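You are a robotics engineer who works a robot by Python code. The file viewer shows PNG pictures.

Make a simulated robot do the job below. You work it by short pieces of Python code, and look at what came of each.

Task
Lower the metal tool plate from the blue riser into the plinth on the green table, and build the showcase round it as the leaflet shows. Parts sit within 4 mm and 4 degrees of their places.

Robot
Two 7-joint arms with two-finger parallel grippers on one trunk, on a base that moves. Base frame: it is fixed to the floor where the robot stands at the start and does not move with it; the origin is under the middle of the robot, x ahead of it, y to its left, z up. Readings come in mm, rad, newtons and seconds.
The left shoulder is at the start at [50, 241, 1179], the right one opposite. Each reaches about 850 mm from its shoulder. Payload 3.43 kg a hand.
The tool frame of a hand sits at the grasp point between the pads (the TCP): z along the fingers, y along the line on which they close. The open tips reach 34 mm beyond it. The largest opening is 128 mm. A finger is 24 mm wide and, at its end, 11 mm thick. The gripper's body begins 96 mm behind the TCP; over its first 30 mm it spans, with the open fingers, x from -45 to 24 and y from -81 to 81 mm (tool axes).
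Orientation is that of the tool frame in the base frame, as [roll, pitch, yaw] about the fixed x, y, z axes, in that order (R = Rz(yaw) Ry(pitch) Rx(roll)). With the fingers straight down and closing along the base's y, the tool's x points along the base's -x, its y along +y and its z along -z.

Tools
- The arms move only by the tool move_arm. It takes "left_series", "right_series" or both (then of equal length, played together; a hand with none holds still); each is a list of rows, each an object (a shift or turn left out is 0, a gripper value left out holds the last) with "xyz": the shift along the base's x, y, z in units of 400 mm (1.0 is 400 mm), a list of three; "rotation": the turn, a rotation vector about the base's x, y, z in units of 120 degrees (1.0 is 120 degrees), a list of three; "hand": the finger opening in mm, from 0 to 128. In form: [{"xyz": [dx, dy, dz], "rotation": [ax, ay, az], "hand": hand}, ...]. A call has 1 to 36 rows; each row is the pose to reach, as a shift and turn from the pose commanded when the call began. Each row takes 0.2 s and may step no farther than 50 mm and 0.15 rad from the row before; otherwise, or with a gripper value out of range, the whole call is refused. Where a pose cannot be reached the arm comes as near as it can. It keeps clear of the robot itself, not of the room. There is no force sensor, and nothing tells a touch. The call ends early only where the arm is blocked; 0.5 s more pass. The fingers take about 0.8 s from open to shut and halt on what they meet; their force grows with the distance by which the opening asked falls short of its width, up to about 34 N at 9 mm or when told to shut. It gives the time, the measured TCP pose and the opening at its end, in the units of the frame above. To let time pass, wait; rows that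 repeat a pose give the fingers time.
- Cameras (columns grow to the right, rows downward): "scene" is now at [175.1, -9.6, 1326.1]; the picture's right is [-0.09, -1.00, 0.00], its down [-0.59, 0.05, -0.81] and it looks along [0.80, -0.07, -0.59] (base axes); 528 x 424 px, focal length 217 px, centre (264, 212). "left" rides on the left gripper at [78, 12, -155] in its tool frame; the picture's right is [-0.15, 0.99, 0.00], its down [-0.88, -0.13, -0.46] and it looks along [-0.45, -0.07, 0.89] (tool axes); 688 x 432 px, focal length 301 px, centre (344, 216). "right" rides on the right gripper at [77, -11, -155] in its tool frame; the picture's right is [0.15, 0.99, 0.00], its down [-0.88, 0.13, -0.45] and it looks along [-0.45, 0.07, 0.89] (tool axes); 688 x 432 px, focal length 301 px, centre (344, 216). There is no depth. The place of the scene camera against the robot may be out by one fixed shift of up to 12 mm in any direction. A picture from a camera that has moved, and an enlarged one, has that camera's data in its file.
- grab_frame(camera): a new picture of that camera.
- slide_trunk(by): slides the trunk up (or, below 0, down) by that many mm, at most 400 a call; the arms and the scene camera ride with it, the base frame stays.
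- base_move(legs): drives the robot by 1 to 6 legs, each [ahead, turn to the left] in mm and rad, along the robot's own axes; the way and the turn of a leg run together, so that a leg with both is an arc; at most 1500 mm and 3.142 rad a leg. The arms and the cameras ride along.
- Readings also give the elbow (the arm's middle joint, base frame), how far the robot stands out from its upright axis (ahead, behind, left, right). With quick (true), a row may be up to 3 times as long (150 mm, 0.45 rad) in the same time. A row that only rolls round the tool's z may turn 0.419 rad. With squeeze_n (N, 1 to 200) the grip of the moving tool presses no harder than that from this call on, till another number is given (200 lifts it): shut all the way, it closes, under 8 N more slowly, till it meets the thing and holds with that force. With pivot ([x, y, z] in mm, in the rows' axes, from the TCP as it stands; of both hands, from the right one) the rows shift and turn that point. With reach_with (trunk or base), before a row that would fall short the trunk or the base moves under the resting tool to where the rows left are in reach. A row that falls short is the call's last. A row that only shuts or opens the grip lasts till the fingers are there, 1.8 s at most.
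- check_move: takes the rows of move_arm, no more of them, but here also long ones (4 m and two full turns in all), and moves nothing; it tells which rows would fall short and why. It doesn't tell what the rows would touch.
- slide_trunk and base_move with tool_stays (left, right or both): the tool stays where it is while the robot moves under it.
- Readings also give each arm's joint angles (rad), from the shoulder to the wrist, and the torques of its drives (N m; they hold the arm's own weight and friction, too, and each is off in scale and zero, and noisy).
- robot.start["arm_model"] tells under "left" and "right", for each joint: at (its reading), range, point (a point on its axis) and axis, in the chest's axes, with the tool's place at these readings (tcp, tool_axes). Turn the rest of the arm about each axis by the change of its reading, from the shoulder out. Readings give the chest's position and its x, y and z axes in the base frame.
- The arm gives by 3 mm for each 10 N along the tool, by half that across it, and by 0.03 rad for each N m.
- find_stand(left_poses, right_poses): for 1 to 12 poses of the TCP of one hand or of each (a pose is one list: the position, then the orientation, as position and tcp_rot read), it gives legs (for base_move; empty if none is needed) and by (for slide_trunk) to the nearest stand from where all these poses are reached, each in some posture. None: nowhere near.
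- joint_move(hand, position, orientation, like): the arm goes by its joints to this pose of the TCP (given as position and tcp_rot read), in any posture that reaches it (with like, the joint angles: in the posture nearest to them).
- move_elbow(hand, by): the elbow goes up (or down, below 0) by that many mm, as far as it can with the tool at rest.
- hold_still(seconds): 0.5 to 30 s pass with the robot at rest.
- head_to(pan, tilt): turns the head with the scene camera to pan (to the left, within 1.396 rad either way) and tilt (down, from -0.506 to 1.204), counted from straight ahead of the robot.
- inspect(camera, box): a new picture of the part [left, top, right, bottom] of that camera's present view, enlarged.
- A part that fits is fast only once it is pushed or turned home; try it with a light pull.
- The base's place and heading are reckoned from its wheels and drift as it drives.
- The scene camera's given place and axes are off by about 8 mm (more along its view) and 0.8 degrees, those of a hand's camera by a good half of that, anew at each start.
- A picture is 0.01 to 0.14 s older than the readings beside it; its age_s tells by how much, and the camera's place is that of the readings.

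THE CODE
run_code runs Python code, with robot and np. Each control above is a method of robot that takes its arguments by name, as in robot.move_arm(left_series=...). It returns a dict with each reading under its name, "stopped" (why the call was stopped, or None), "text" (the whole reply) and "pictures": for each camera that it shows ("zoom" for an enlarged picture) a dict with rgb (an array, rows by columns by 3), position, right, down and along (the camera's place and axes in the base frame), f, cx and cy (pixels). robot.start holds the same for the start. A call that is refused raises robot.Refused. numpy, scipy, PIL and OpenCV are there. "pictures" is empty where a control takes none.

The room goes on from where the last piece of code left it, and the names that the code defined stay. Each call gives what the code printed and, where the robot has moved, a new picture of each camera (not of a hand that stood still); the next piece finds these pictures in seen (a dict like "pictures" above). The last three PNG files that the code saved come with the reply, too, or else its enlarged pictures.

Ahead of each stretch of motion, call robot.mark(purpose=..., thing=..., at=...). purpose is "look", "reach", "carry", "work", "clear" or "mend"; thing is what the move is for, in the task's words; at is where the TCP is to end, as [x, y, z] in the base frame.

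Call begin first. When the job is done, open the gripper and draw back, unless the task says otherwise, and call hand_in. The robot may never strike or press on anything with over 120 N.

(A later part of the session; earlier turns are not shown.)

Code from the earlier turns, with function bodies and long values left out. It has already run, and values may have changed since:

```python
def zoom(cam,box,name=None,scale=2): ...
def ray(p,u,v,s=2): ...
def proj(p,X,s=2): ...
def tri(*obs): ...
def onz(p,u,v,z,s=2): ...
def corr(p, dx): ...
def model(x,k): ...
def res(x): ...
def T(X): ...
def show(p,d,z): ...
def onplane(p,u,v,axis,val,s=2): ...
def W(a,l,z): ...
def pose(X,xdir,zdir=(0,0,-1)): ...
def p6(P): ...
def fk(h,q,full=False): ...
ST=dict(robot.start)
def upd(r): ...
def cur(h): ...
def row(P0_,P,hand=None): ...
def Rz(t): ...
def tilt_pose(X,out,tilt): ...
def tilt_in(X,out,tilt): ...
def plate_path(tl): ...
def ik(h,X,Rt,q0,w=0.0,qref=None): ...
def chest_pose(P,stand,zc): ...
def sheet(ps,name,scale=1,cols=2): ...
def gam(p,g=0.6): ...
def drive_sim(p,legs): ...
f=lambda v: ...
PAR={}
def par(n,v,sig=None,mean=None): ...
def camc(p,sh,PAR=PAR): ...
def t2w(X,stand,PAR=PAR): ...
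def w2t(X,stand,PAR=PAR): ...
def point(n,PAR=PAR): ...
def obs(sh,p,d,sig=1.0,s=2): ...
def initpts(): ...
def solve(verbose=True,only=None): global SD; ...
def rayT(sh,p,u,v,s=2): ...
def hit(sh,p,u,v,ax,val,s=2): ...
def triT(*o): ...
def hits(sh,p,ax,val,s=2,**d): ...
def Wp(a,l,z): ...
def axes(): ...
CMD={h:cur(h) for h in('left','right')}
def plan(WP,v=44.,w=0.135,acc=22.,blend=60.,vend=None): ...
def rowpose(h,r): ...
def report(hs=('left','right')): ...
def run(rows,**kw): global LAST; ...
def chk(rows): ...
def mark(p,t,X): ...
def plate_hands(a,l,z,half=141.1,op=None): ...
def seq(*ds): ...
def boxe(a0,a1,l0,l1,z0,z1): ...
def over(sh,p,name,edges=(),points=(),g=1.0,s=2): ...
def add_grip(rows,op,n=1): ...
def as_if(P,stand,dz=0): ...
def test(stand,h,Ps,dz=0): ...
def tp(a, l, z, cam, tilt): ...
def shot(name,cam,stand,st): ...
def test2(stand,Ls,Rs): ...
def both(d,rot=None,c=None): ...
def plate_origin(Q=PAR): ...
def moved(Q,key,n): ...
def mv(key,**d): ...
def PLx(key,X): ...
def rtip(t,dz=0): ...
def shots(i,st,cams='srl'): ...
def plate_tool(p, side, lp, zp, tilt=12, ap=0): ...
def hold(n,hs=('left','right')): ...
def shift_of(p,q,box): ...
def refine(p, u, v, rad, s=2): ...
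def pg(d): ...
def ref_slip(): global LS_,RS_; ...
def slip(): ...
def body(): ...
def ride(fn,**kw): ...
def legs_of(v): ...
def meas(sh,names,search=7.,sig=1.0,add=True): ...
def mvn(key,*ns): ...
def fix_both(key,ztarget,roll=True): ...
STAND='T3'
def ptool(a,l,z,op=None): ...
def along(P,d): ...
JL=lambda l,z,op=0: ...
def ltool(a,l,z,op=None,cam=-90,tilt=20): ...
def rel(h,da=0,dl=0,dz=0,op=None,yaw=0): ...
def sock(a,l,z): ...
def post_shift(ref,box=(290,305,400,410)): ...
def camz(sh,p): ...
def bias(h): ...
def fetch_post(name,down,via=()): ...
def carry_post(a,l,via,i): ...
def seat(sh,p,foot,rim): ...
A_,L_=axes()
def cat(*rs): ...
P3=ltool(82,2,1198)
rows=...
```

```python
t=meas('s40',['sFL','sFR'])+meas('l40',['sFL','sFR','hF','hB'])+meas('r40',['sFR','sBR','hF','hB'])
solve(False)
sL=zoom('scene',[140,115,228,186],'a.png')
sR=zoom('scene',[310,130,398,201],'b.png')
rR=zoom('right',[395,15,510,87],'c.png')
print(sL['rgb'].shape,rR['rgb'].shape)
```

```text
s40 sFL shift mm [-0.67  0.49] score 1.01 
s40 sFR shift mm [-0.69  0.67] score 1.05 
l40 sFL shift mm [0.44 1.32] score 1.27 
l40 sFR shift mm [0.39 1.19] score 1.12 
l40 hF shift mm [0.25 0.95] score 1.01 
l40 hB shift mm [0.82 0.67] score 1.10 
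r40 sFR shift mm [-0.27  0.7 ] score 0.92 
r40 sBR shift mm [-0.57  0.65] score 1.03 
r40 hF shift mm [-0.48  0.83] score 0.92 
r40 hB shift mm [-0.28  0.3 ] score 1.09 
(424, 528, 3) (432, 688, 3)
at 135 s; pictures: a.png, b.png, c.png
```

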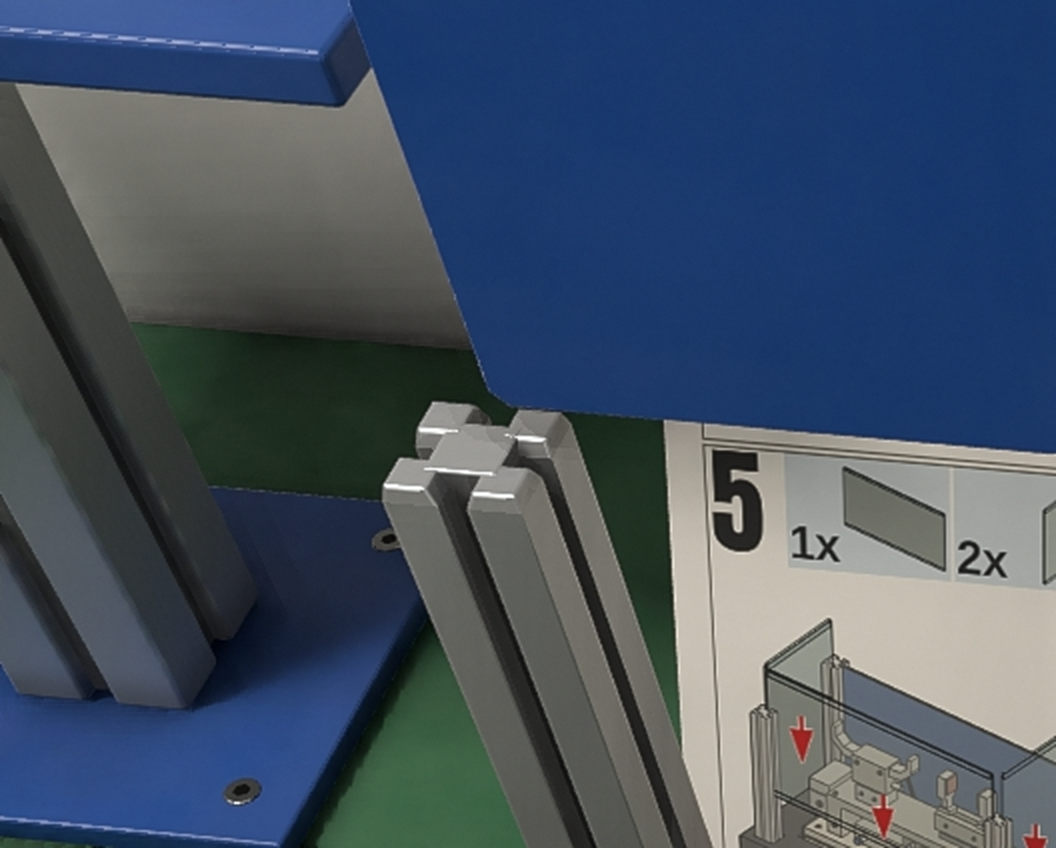

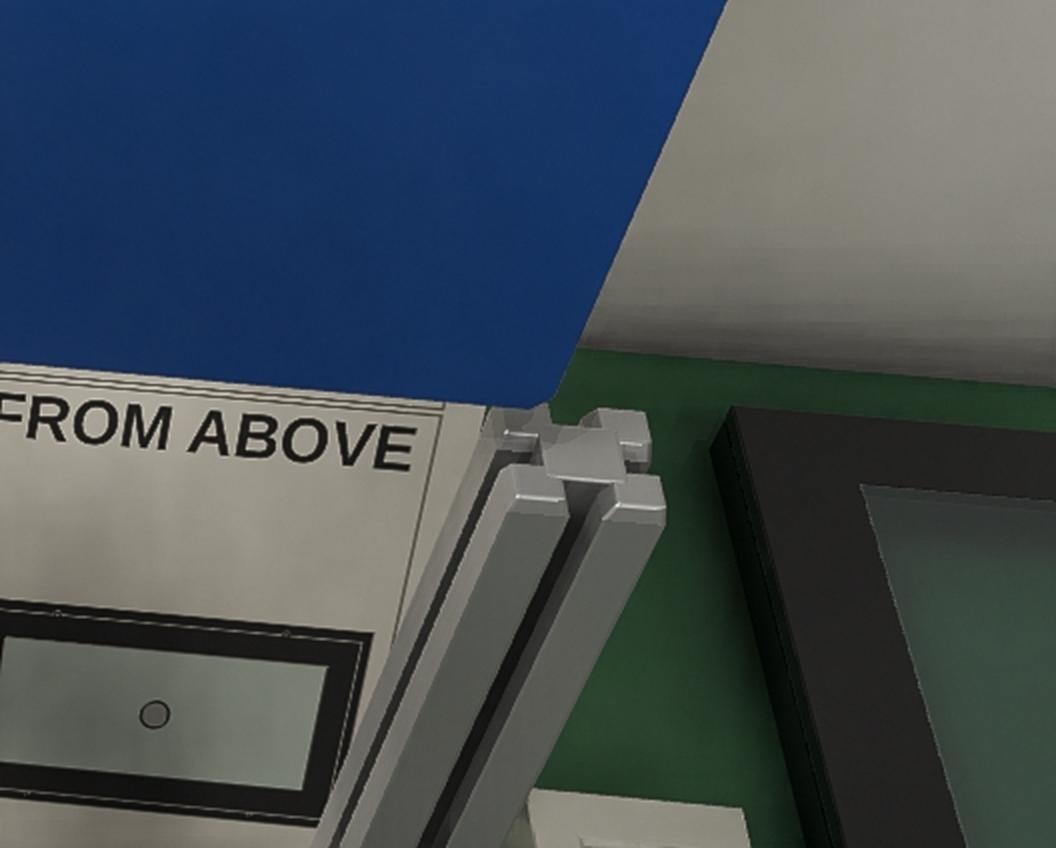

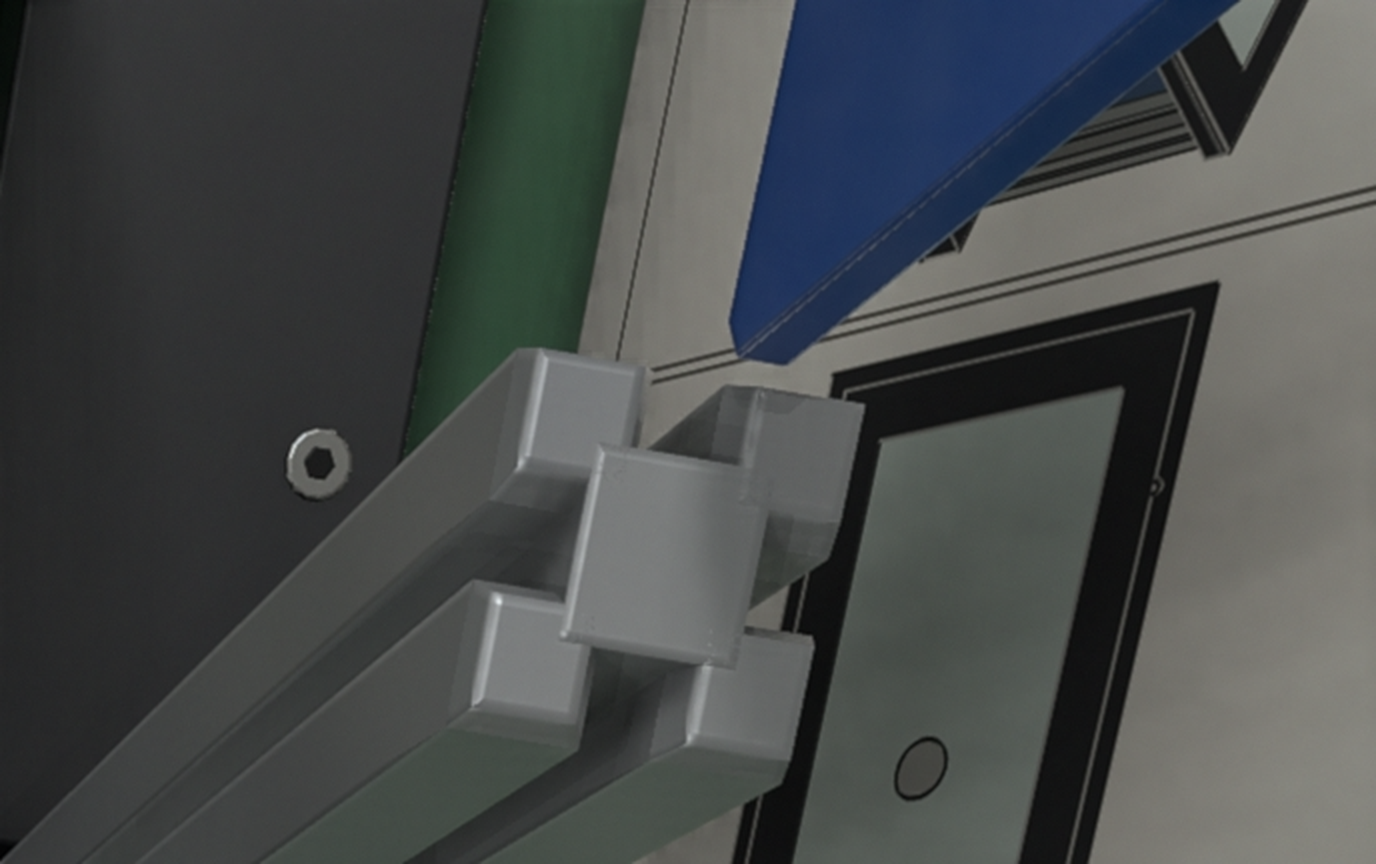

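```python
print('pane R chamfer low',triT(('r40',rR,730,321),('s40',sR,543,408)))
print('pane R chamfer high',triT(('r40',rR,738,354),('s40',sR,556,398)))
print('core FL',triT(('r40',rR,599,445),('s40',sR,548,475)))
print('core FR',triT(('r40',rR,562,640),('s40',sR,625,484)))
print('core BR',triT(('r40',rR,735,668),('s40',sR,621,432)))
hits('r40',rR,'z',1018,cFL=(599,445),cFR=(562,640),cBR=(735,668),lugFL_a=(540,350),lugFL_b=(632,364),lugBL_a=(762,391),lugBL_b=(864,404))
hits('s40',sR,'z',1018,cFL=(548,475),cFR=(625,484),cBR=(621,432))
hits('s40',sL,'z',1018,cFL=(424,469),cFR=(503,474),cBR=(520,428),cBL=(448,425))
for a in (78,80,82):
    print(a);hits('s40',sL,'a',a,low=(509,406),high=(488,390),edge=(352,5),bot=(1050,453))
    hits('s40',sR,'a',a,low=(543,408),high=(556,398),edge=(727,2),bot=(2,362))
s1=zoom('scene',[120,15,208,86],'a.png')
s2=zoom('scene',[340,25,428,96],'b.png')
l1=zoom('left',[270,0,385,72],'c.png')
```

```text
pane R chamfer low (array([  79.05, -171.45, 1028.49]), array([0.54, 0.54]))
pane R chamfer high (array([  79.93, -173.43, 1029.63]), array([0.16, 0.16]))
core FL (array([  75.8 , -175.91, 1017.18]), array([0.03, 0.03]))
core FR (array([  76.12, -188.42, 1016.44]), array([0.02, 0.02]))
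core BR (array([  88.18, -188.9 , 1017.43]), array([0.34, 0.34]))
   cFL [  75.53 -176.21 1018.  ]
   cFR [  75.63 -188.89 1018.  ]
   cBR [  88.24 -188.8  1018.  ]
   lugFL_a [  70.15 -170.97 1018.  ]
   lugFL_b [  76.71 -170.84 1018.  ]
   lugBL_a [  86.13 -171.1  1018.  ]
   lugBL_b [  93.43 -170.8  1018.  ]
   cFL [  74.85 -175.51 1018.  ]
   cFR [  74.28 -187.6  1018.  ]
   cBR [  87.1  -188.76 1018.  ]
   cFL [  74.56  187.63 1018.  ]
   cFR [  75.04  173.67 1018.  ]
   cBR [  87.59  175.19 1018.  ]
   cBL [  86.75  187.97 1018.  ]
78
   low [  78.    169.93 1030.19]
   high [  78.    172.69 1033.14]
   edge [  78.    172.24 1100.7 ]
   bot [  78.     76.61 1029.92]
   low [  78.   -171.52 1028.83]
   high [  78.   -172.82 1031.01]
   edge [  78.   -172.56 1100.54]
   bot [  78.    -85.81 1028.87]
80
   low [  80.    171.15 1028.6 ]
   high [  80.    173.92 1031.57]
   edge [  80.    173.47 1099.52]
   bot [  80.     77.29 1028.32]
   low [  80.   -172.29 1027.23]
   high [  80.   -173.6  1029.42]
   edge [  80.   -173.34 1099.36]
   bot [  80.    -86.08 1027.27]
82
   low [  82.    172.37 1027.  ]
   high [  82.    175.16 1029.99]
   edge [  82.    174.71 1098.34]
   bot [  82.     77.96 1026.73]
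   low [  82.   -173.07 1025.62]
   high [  82.   -174.38 1027.83]
   edge [  82.   -174.12 1098.18]
   bot [  82.    -86.36 1025.67]
at 135 s; pictures: a.png, b.png, c.png
```

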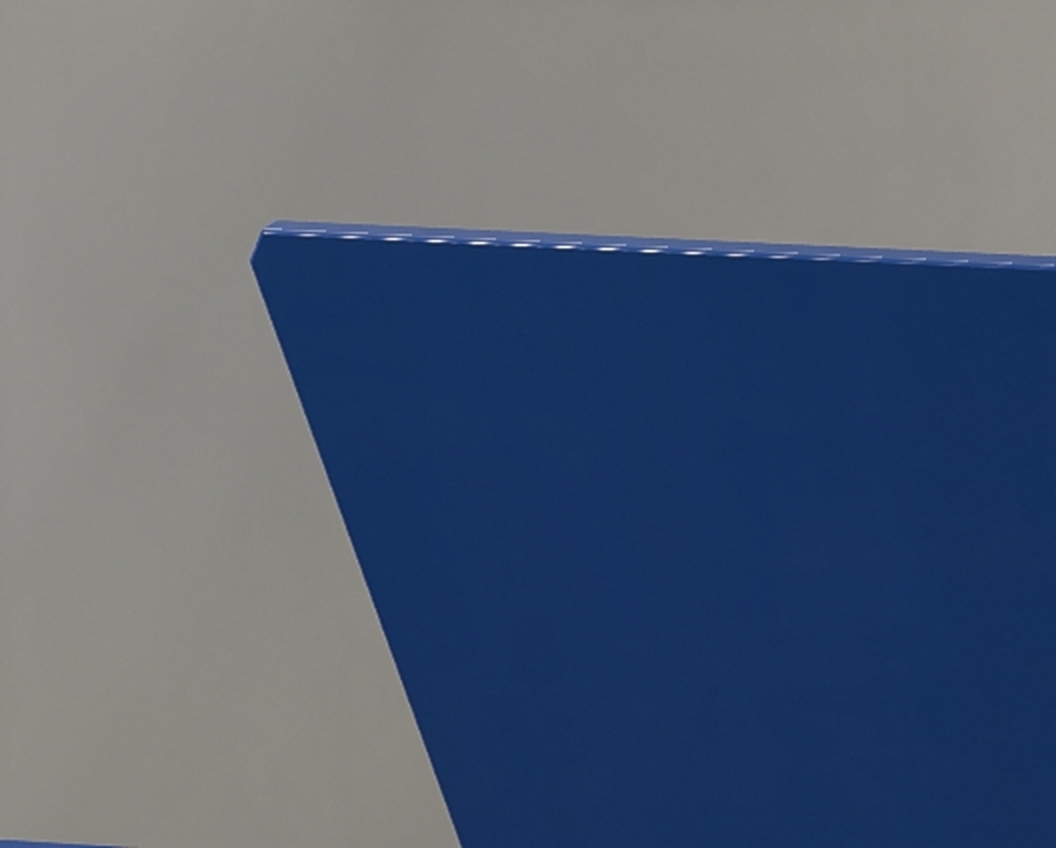

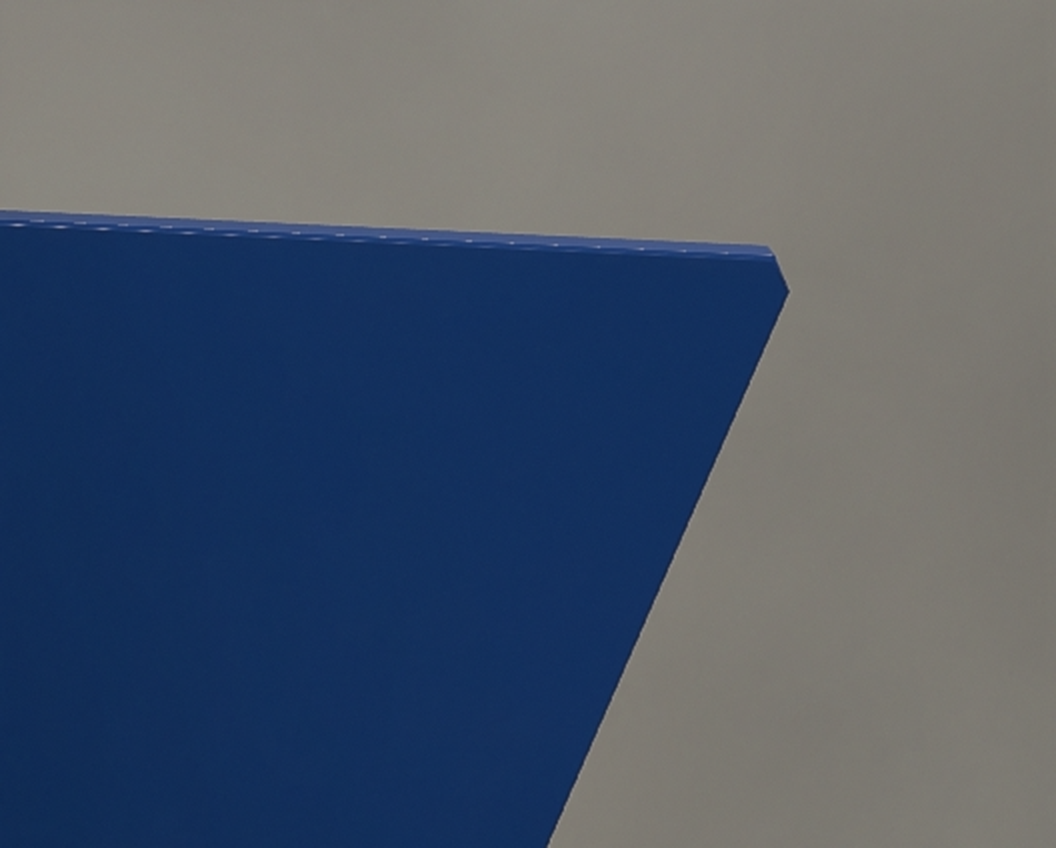

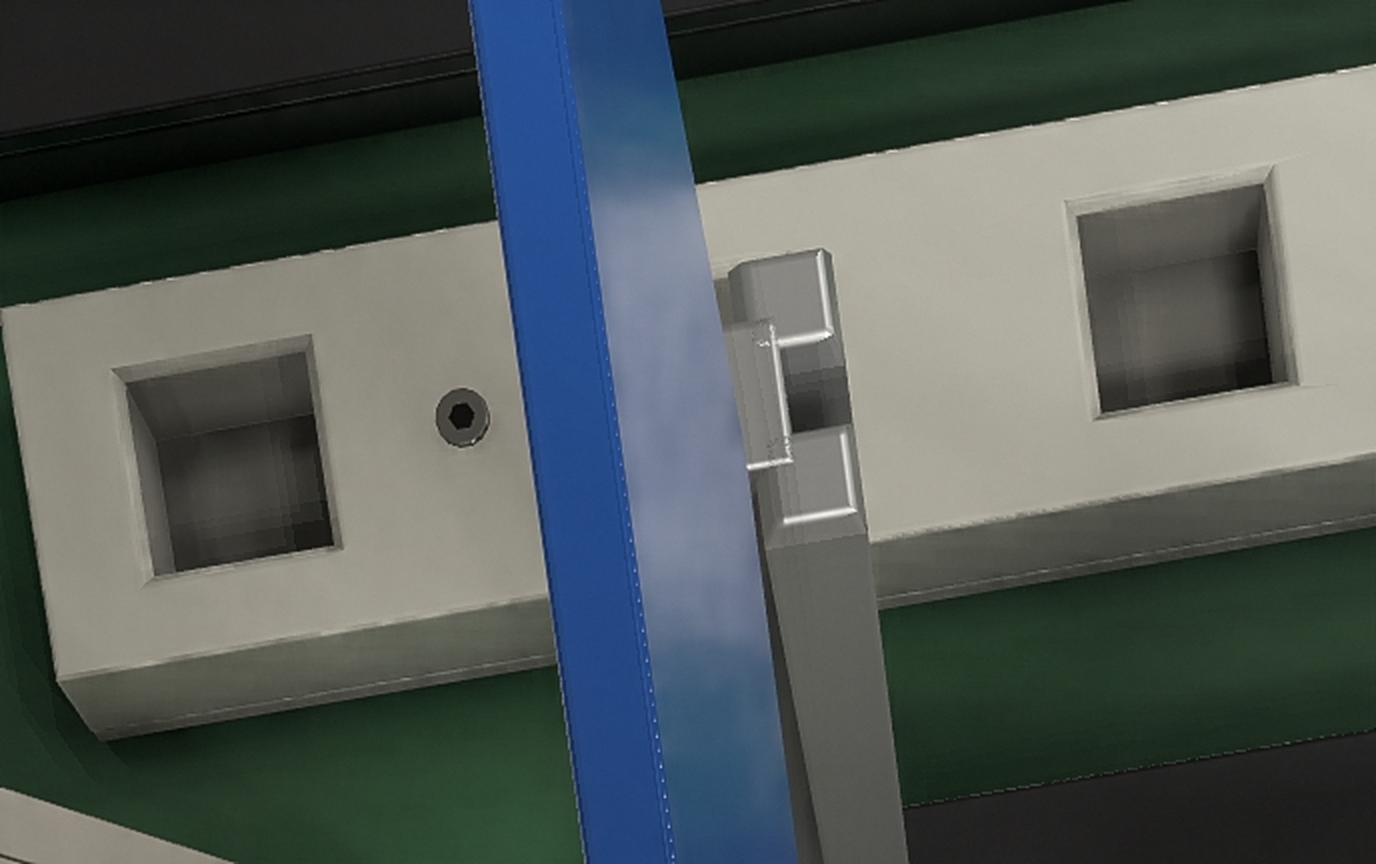

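```python
hits('l40',l1,'z',1028,b0=(660,1),b1=(795,863))
hits('l40',l1,'z',1213,f0=(563,1),f1=(667,863),k0=(470,1),k1=(585,863))
hits('l40',l1,'z',1018,cFL=(792,463),cFR=(773,319))
for a in (80,81):
    hits('s40',s1,'a',a,top=(262,232),side=(250,261),edge=(462,847))
    hits('s40',s2,'a',a,top=(774,257),side=(789,293),edge=(547,847))
l2=zoom('left',[290,110,405,182],'c.png')
r2=zoom('right',[440,0,555,72],'b.png')
hits('r40',rR,'z',1028,b0=(730,321),b1=(795,1))
```

```text
b0 [  81.89 -211.44 1028.  ]
   b1 [  80.29 -136.45 1028.  ]
   f0 [  80.04 -108.85 1213.  ]
   f1 [  80.73  -73.82 1213.  ]
   k0 [  83.95 -109.51 1213.  ]
   k1 [  84.27  -74.38 1213.  ]
   cFL [  75.8  -175.27 1018.  ]
   cFR [  75.77 -188.06 1018.  ]
   top [  80.    171.18 1213.75]
   side [  80.    173.9  1211.03]
   edge [  80.    173.8  1148.45]
   top [  80.   -170.36 1213.29]
   side [  80.   -173.35 1210.31]
   edge [  80.   -173.31 1154.27]
   top [  81.    171.79 1213.49]
   side [  81.    174.52 1210.76]
   edge [  81.    174.41 1148.  ]
   top [  81.   -170.74 1213.03]
   side [  81.   -173.74 1210.04]
   edge [  81.   -173.7  1153.84]
   b0 [  79.61 -170.83 1028.  ]
   b1 [  79.62 -151.56 1028.  ]
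at 135 s; pictures: c.png, b.png
```

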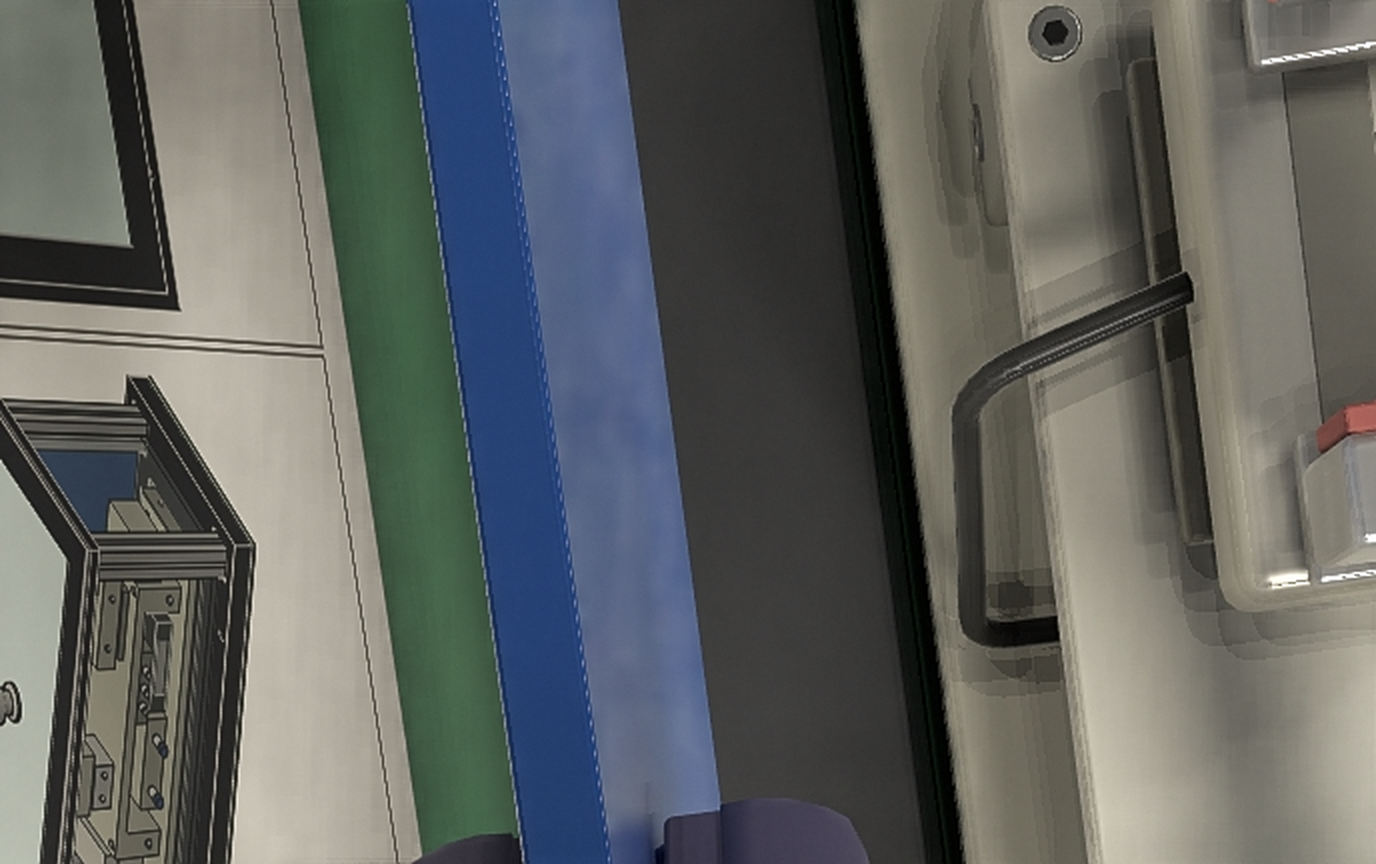

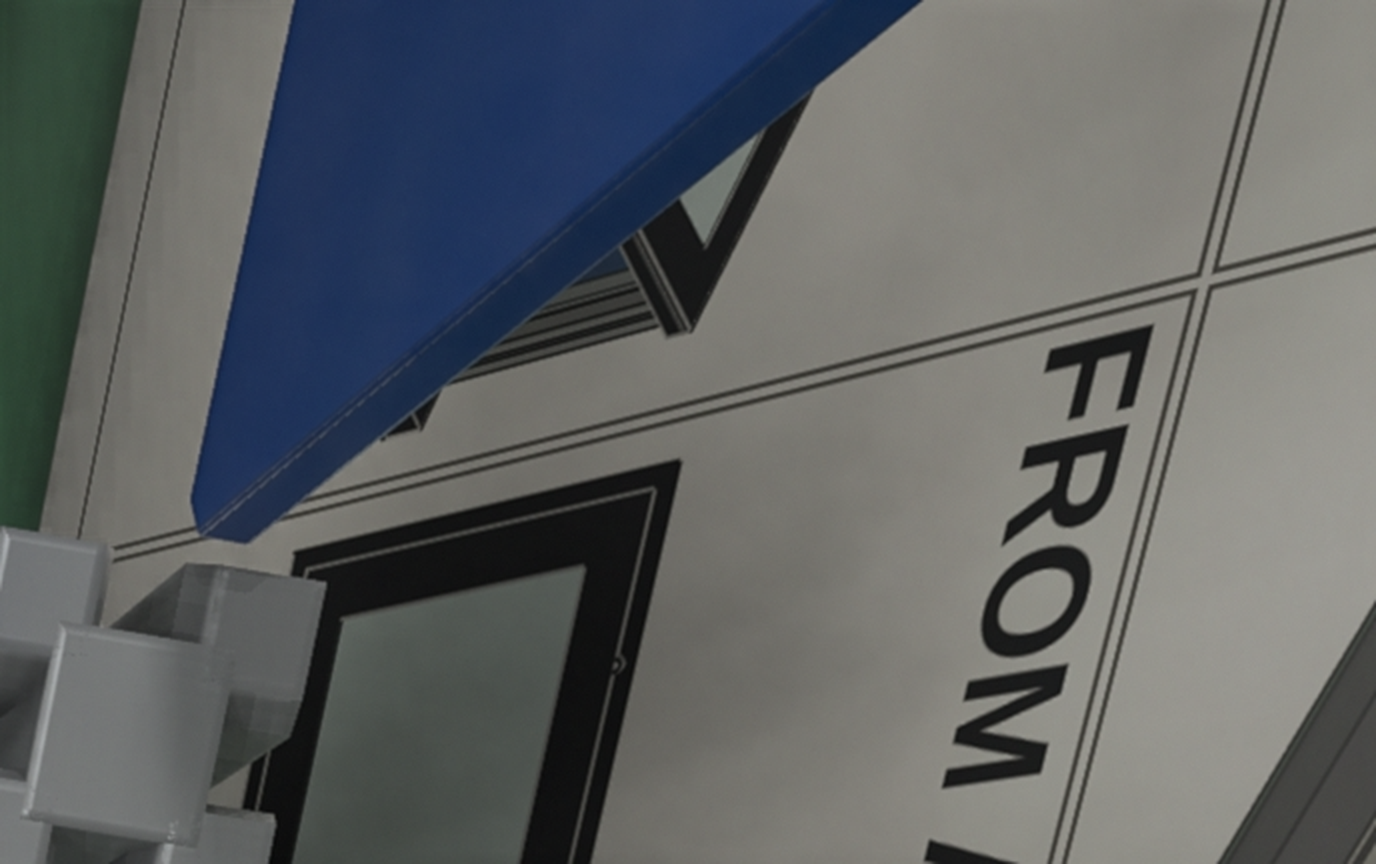

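```python
hits('l40',l2,'z',1028,b0=(618,1),b1=(720,800))
hits('l40',l2,'z',1213,f0=(497,1),f1=(607,850),k0=(407,1),k1=(522,850))
print(CMD['left'][1]); Rm=cur('left')[1]; print('closing axis in table', Rm[:,1]@A_, Rm[:,1]@L_, Rm[2,1])
```

```text
b0 [  80.23  -95.6  1028.  ]
   b1 [  80.84  -20.77 1028.  ]
   f0 [  80.47  -54.57 1213.  ]
   f1 [  80.85  -17.12 1213.  ]
   k0 [  84.41  -55.17 1213.  ]
   k1 [  84.67  -17.65 1213.  ]
[[-0.35 -0.93 -0.13]
 [-0.87  0.37 -0.32]
 [ 0.34 -0.   -0.94]]
closing axis in table -0.9999742069858182 0.0071607654005953715 0.0005556995250253216
at 135 s; pictures: none, as the robot has not moved
```

```python
rows=plan({'left':[rel('left',-0.9,-1.1,-7,None,0.42)]},v=4,acc=4)
print(len(rows['left_series']))
r=run(rows)
Rm=cur('left')[1]; print('closing axis in table', Rm[:,1]@A_, Rm[:,1]@L_, Rm[2,1])
shots(41,dict(ST),'srl')
sL=zoom('scene',[140,115,228,186],'a.png')
sR=zoom('scene',[310,130,398,201],'b.png')
rR=zoom('right',[395,15,510,87],'c.png')
```

```text
2
left T [  81.6     2.39 1190.4 ] off [ 0.51  1.62 -0.6 ] [-0.17 -0.03 -0.29] open 4.0 q [2.114, -0.009, -1.772, 0.853, -0.735, 1.58, -0.96] tq [21.45, 3.16, 4.14, -2.41, 0.47, -0.19, -0.04]
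chest [213.0, 146.5, 1182.2] base [211.6, 149.5, -0.095] t 135.6
closing axis in table -0.9999973151203625 -0.002249503425060544 -0.0005563150254493943
at 136 s; pictures: scene, left, a.png, b.png, c.png
```

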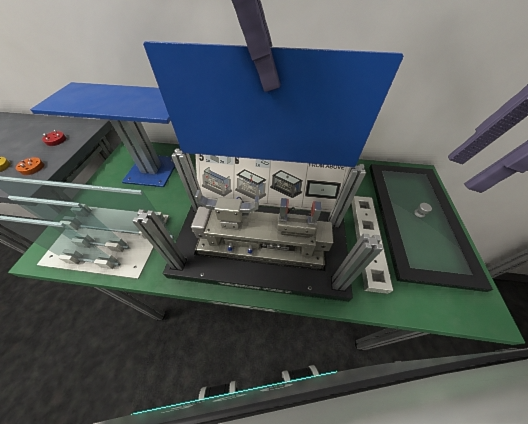

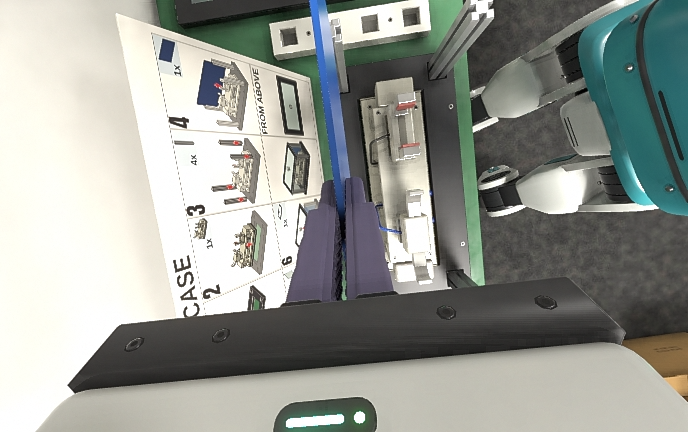

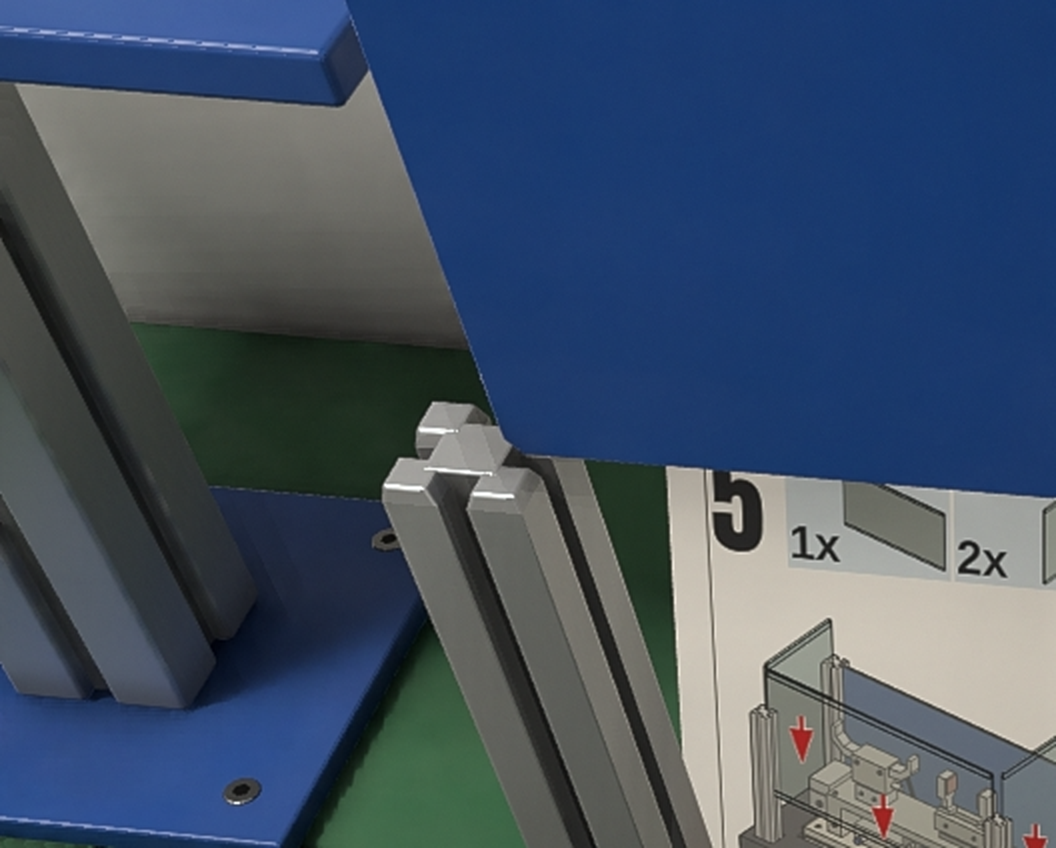

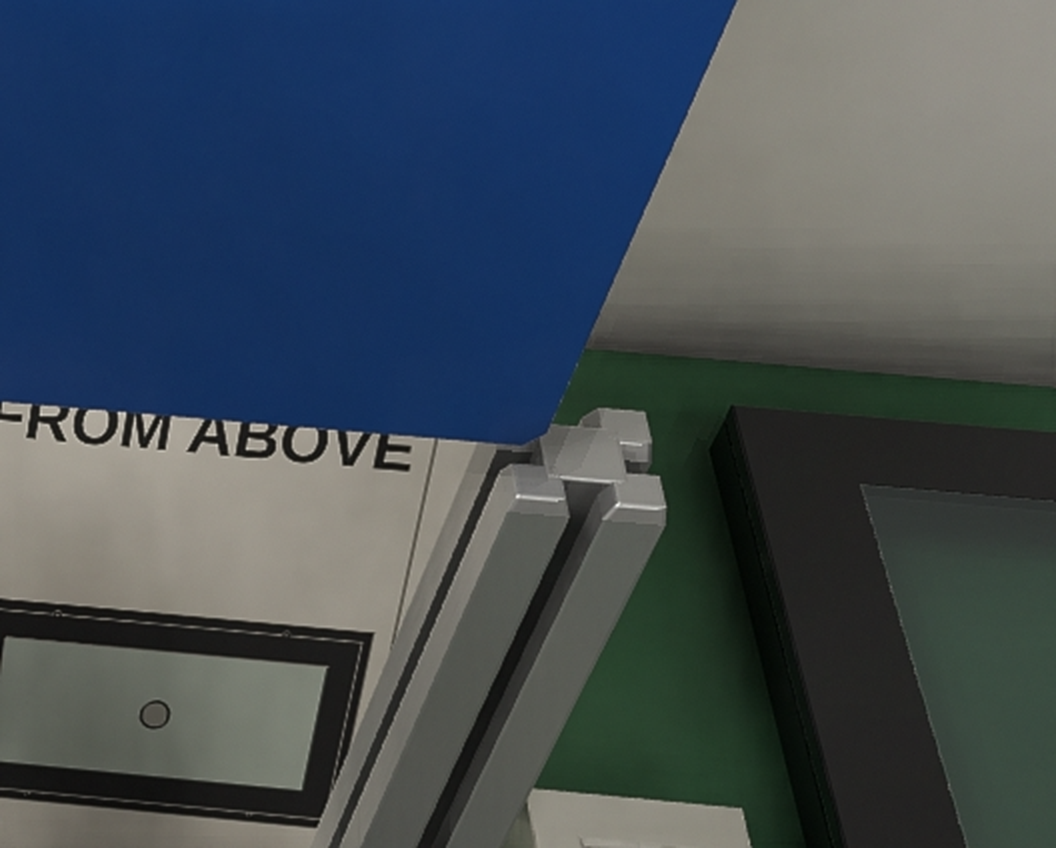

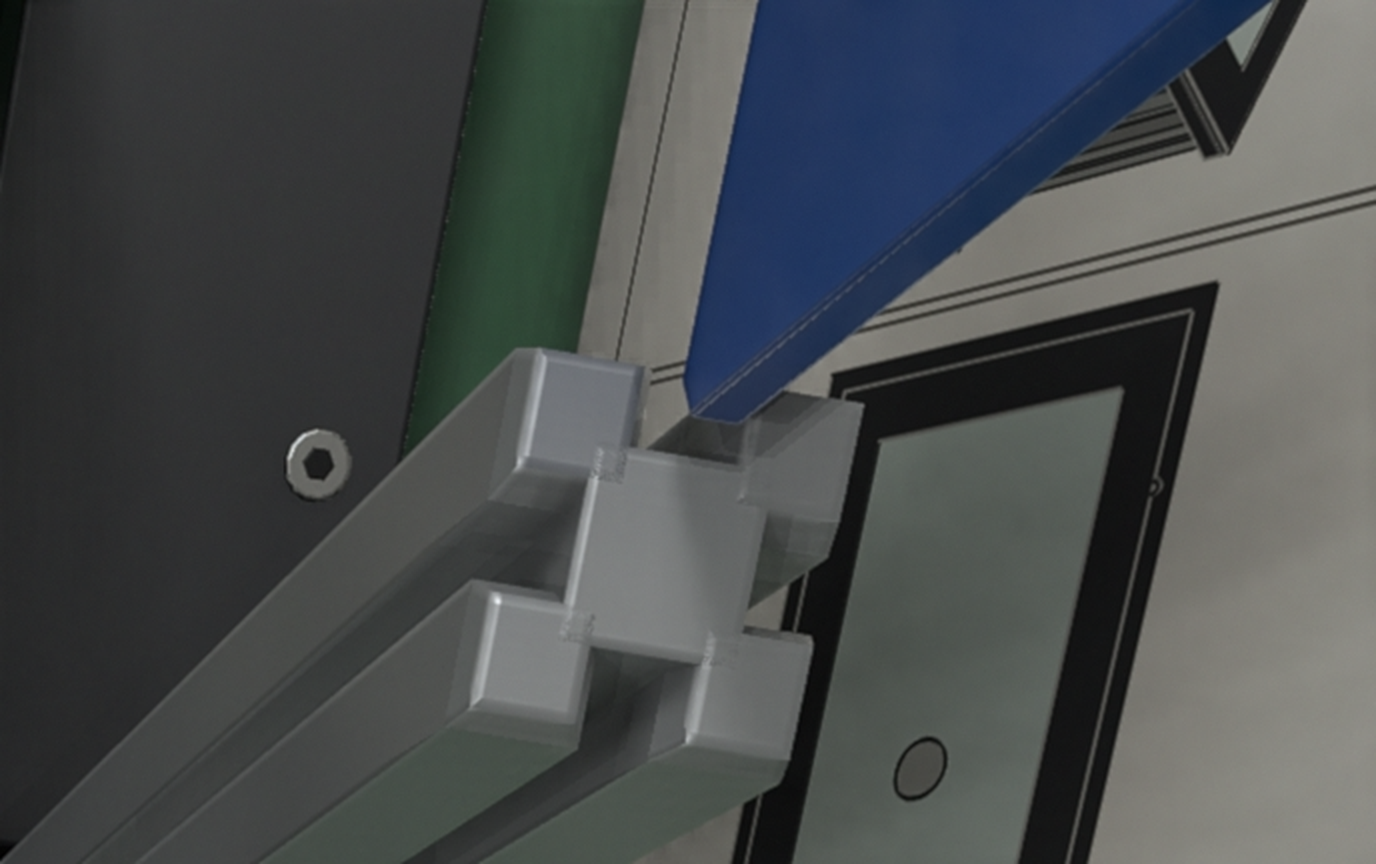

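```python
rows=plan({'left':[rel('left',0,0,-9),rel('left',0,0,-35)]},v=[4,10],acc=4,blend=4)
print(len(rows['left_series']))
r=run(rows)
sL=zoom('scene',[140,115,228,186],'a.png')
sR=zoom('scene',[310,130,398,201],'b.png')
rR=zoom('right',[395,15,510,87],'c.png')
```

```text
6
left T [  80.21    1.29 1155.8 ] off [-0.88  0.52 -0.2 ] [-0.34  0.03 -0.49] open 4.0 q [2.089, 0.028, -1.82, 0.965, -0.731, 1.48, -0.949] tq [22.04, 3.9, 4.64, -2.37, 0.43, -0.24, -0.01]
chest [212.9, 146.5, 1181.8] base [211.6, 149.5, -0.095] t 137.1
at 137 s; pictures: scene, left, a.png, b.png, c.png
```

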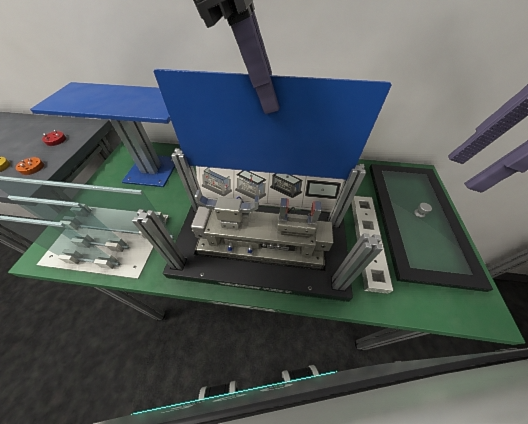

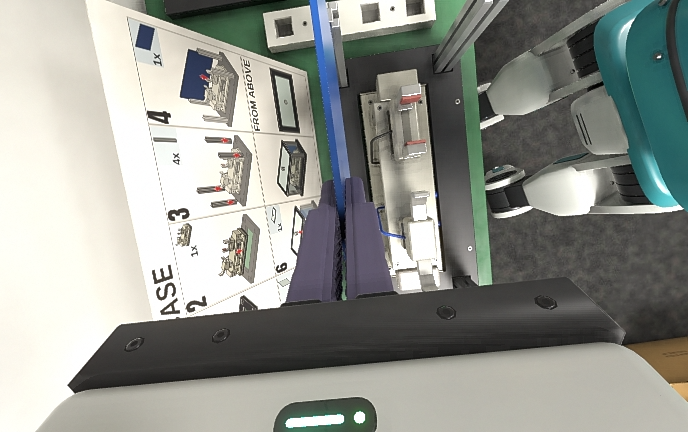

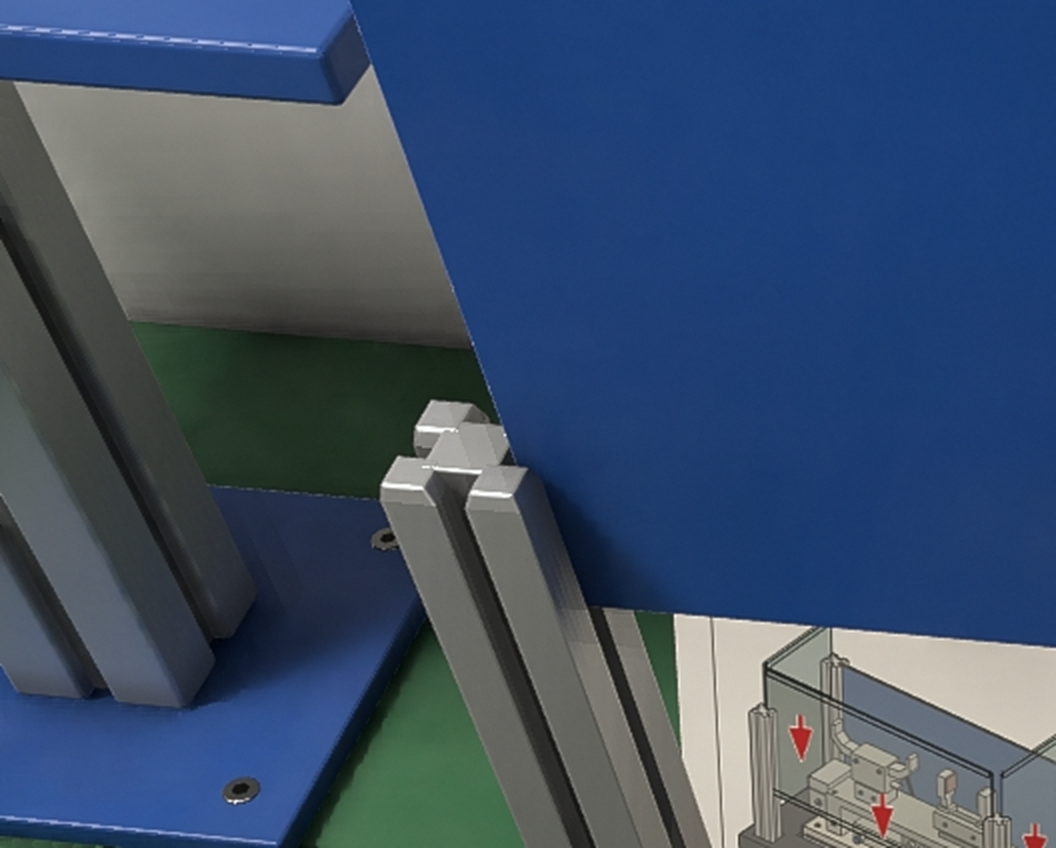

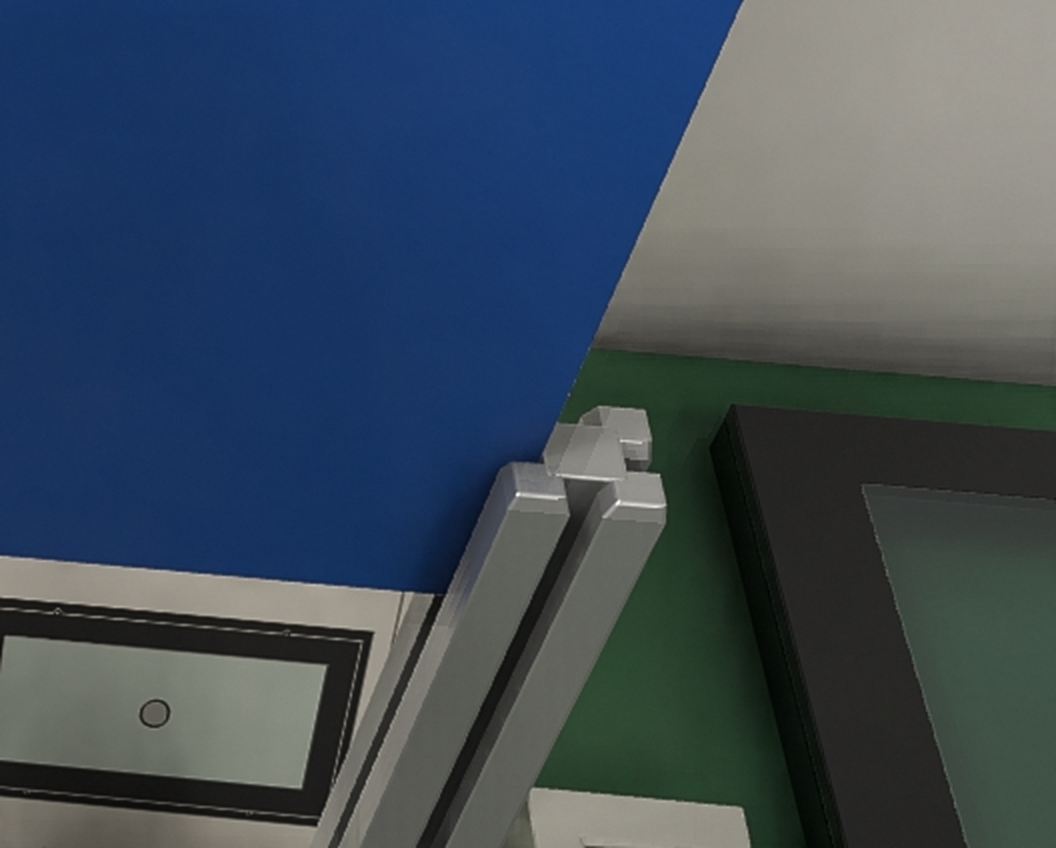

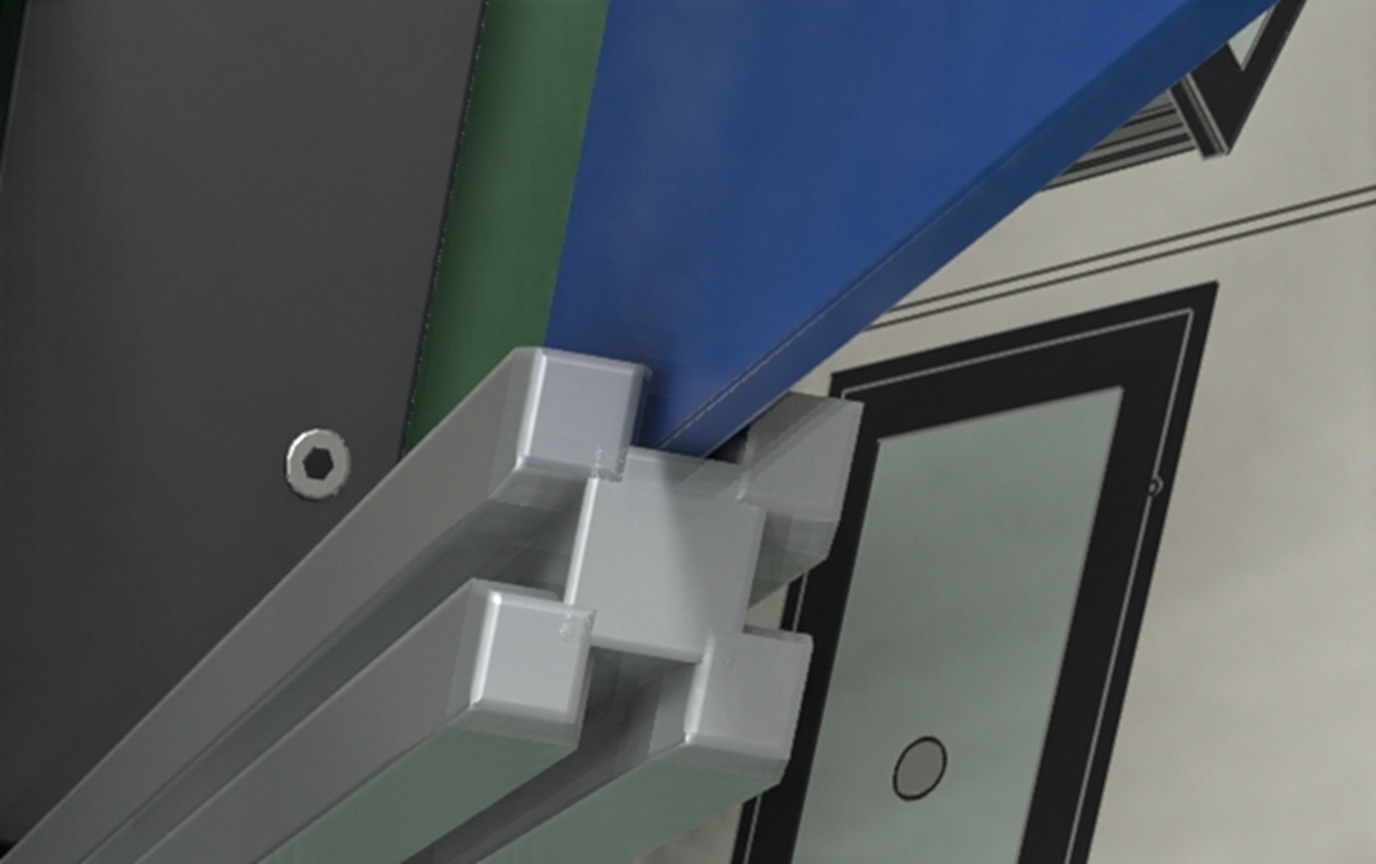

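```python
rows=plan({'left':[rel('left',1.3,0.7,-30),rel('left',1.3,0.7,-148),rel('left',1.3,0.7,-157.5)]},v=[22,24,6],acc=9,blend=4)
print(len(rows['left_series']));chk(rows)
r=run(rows)
shots(42,dict(ST),'srl')
sL=zoom('scene',[140,115,228,186],'a.png')
sR=zoom('scene',[310,130,398,201],'b.png')
rR=zoom('right',[350,0,520,120],'c.png')
```

```text
10
10 rows: every row is in reach
left T [  82.73    3.06 1000.3 ] off [0.34 1.59 1.8 ] [-0.34  0.03 -0.49] open 4.0 q [1.869, 0.087, -1.936, 1.192, -0.874, 1.159, -0.934] tq [19.39, 1.28, 4.05, -1.76, -0.08, -0.31, 0.05]
chest [213.3, 147.8, 1184.9] base [211.6, 149.5, -0.095] t 139.4
at 139 s; pictures: scene, left, a.png, b.png, c.png
```

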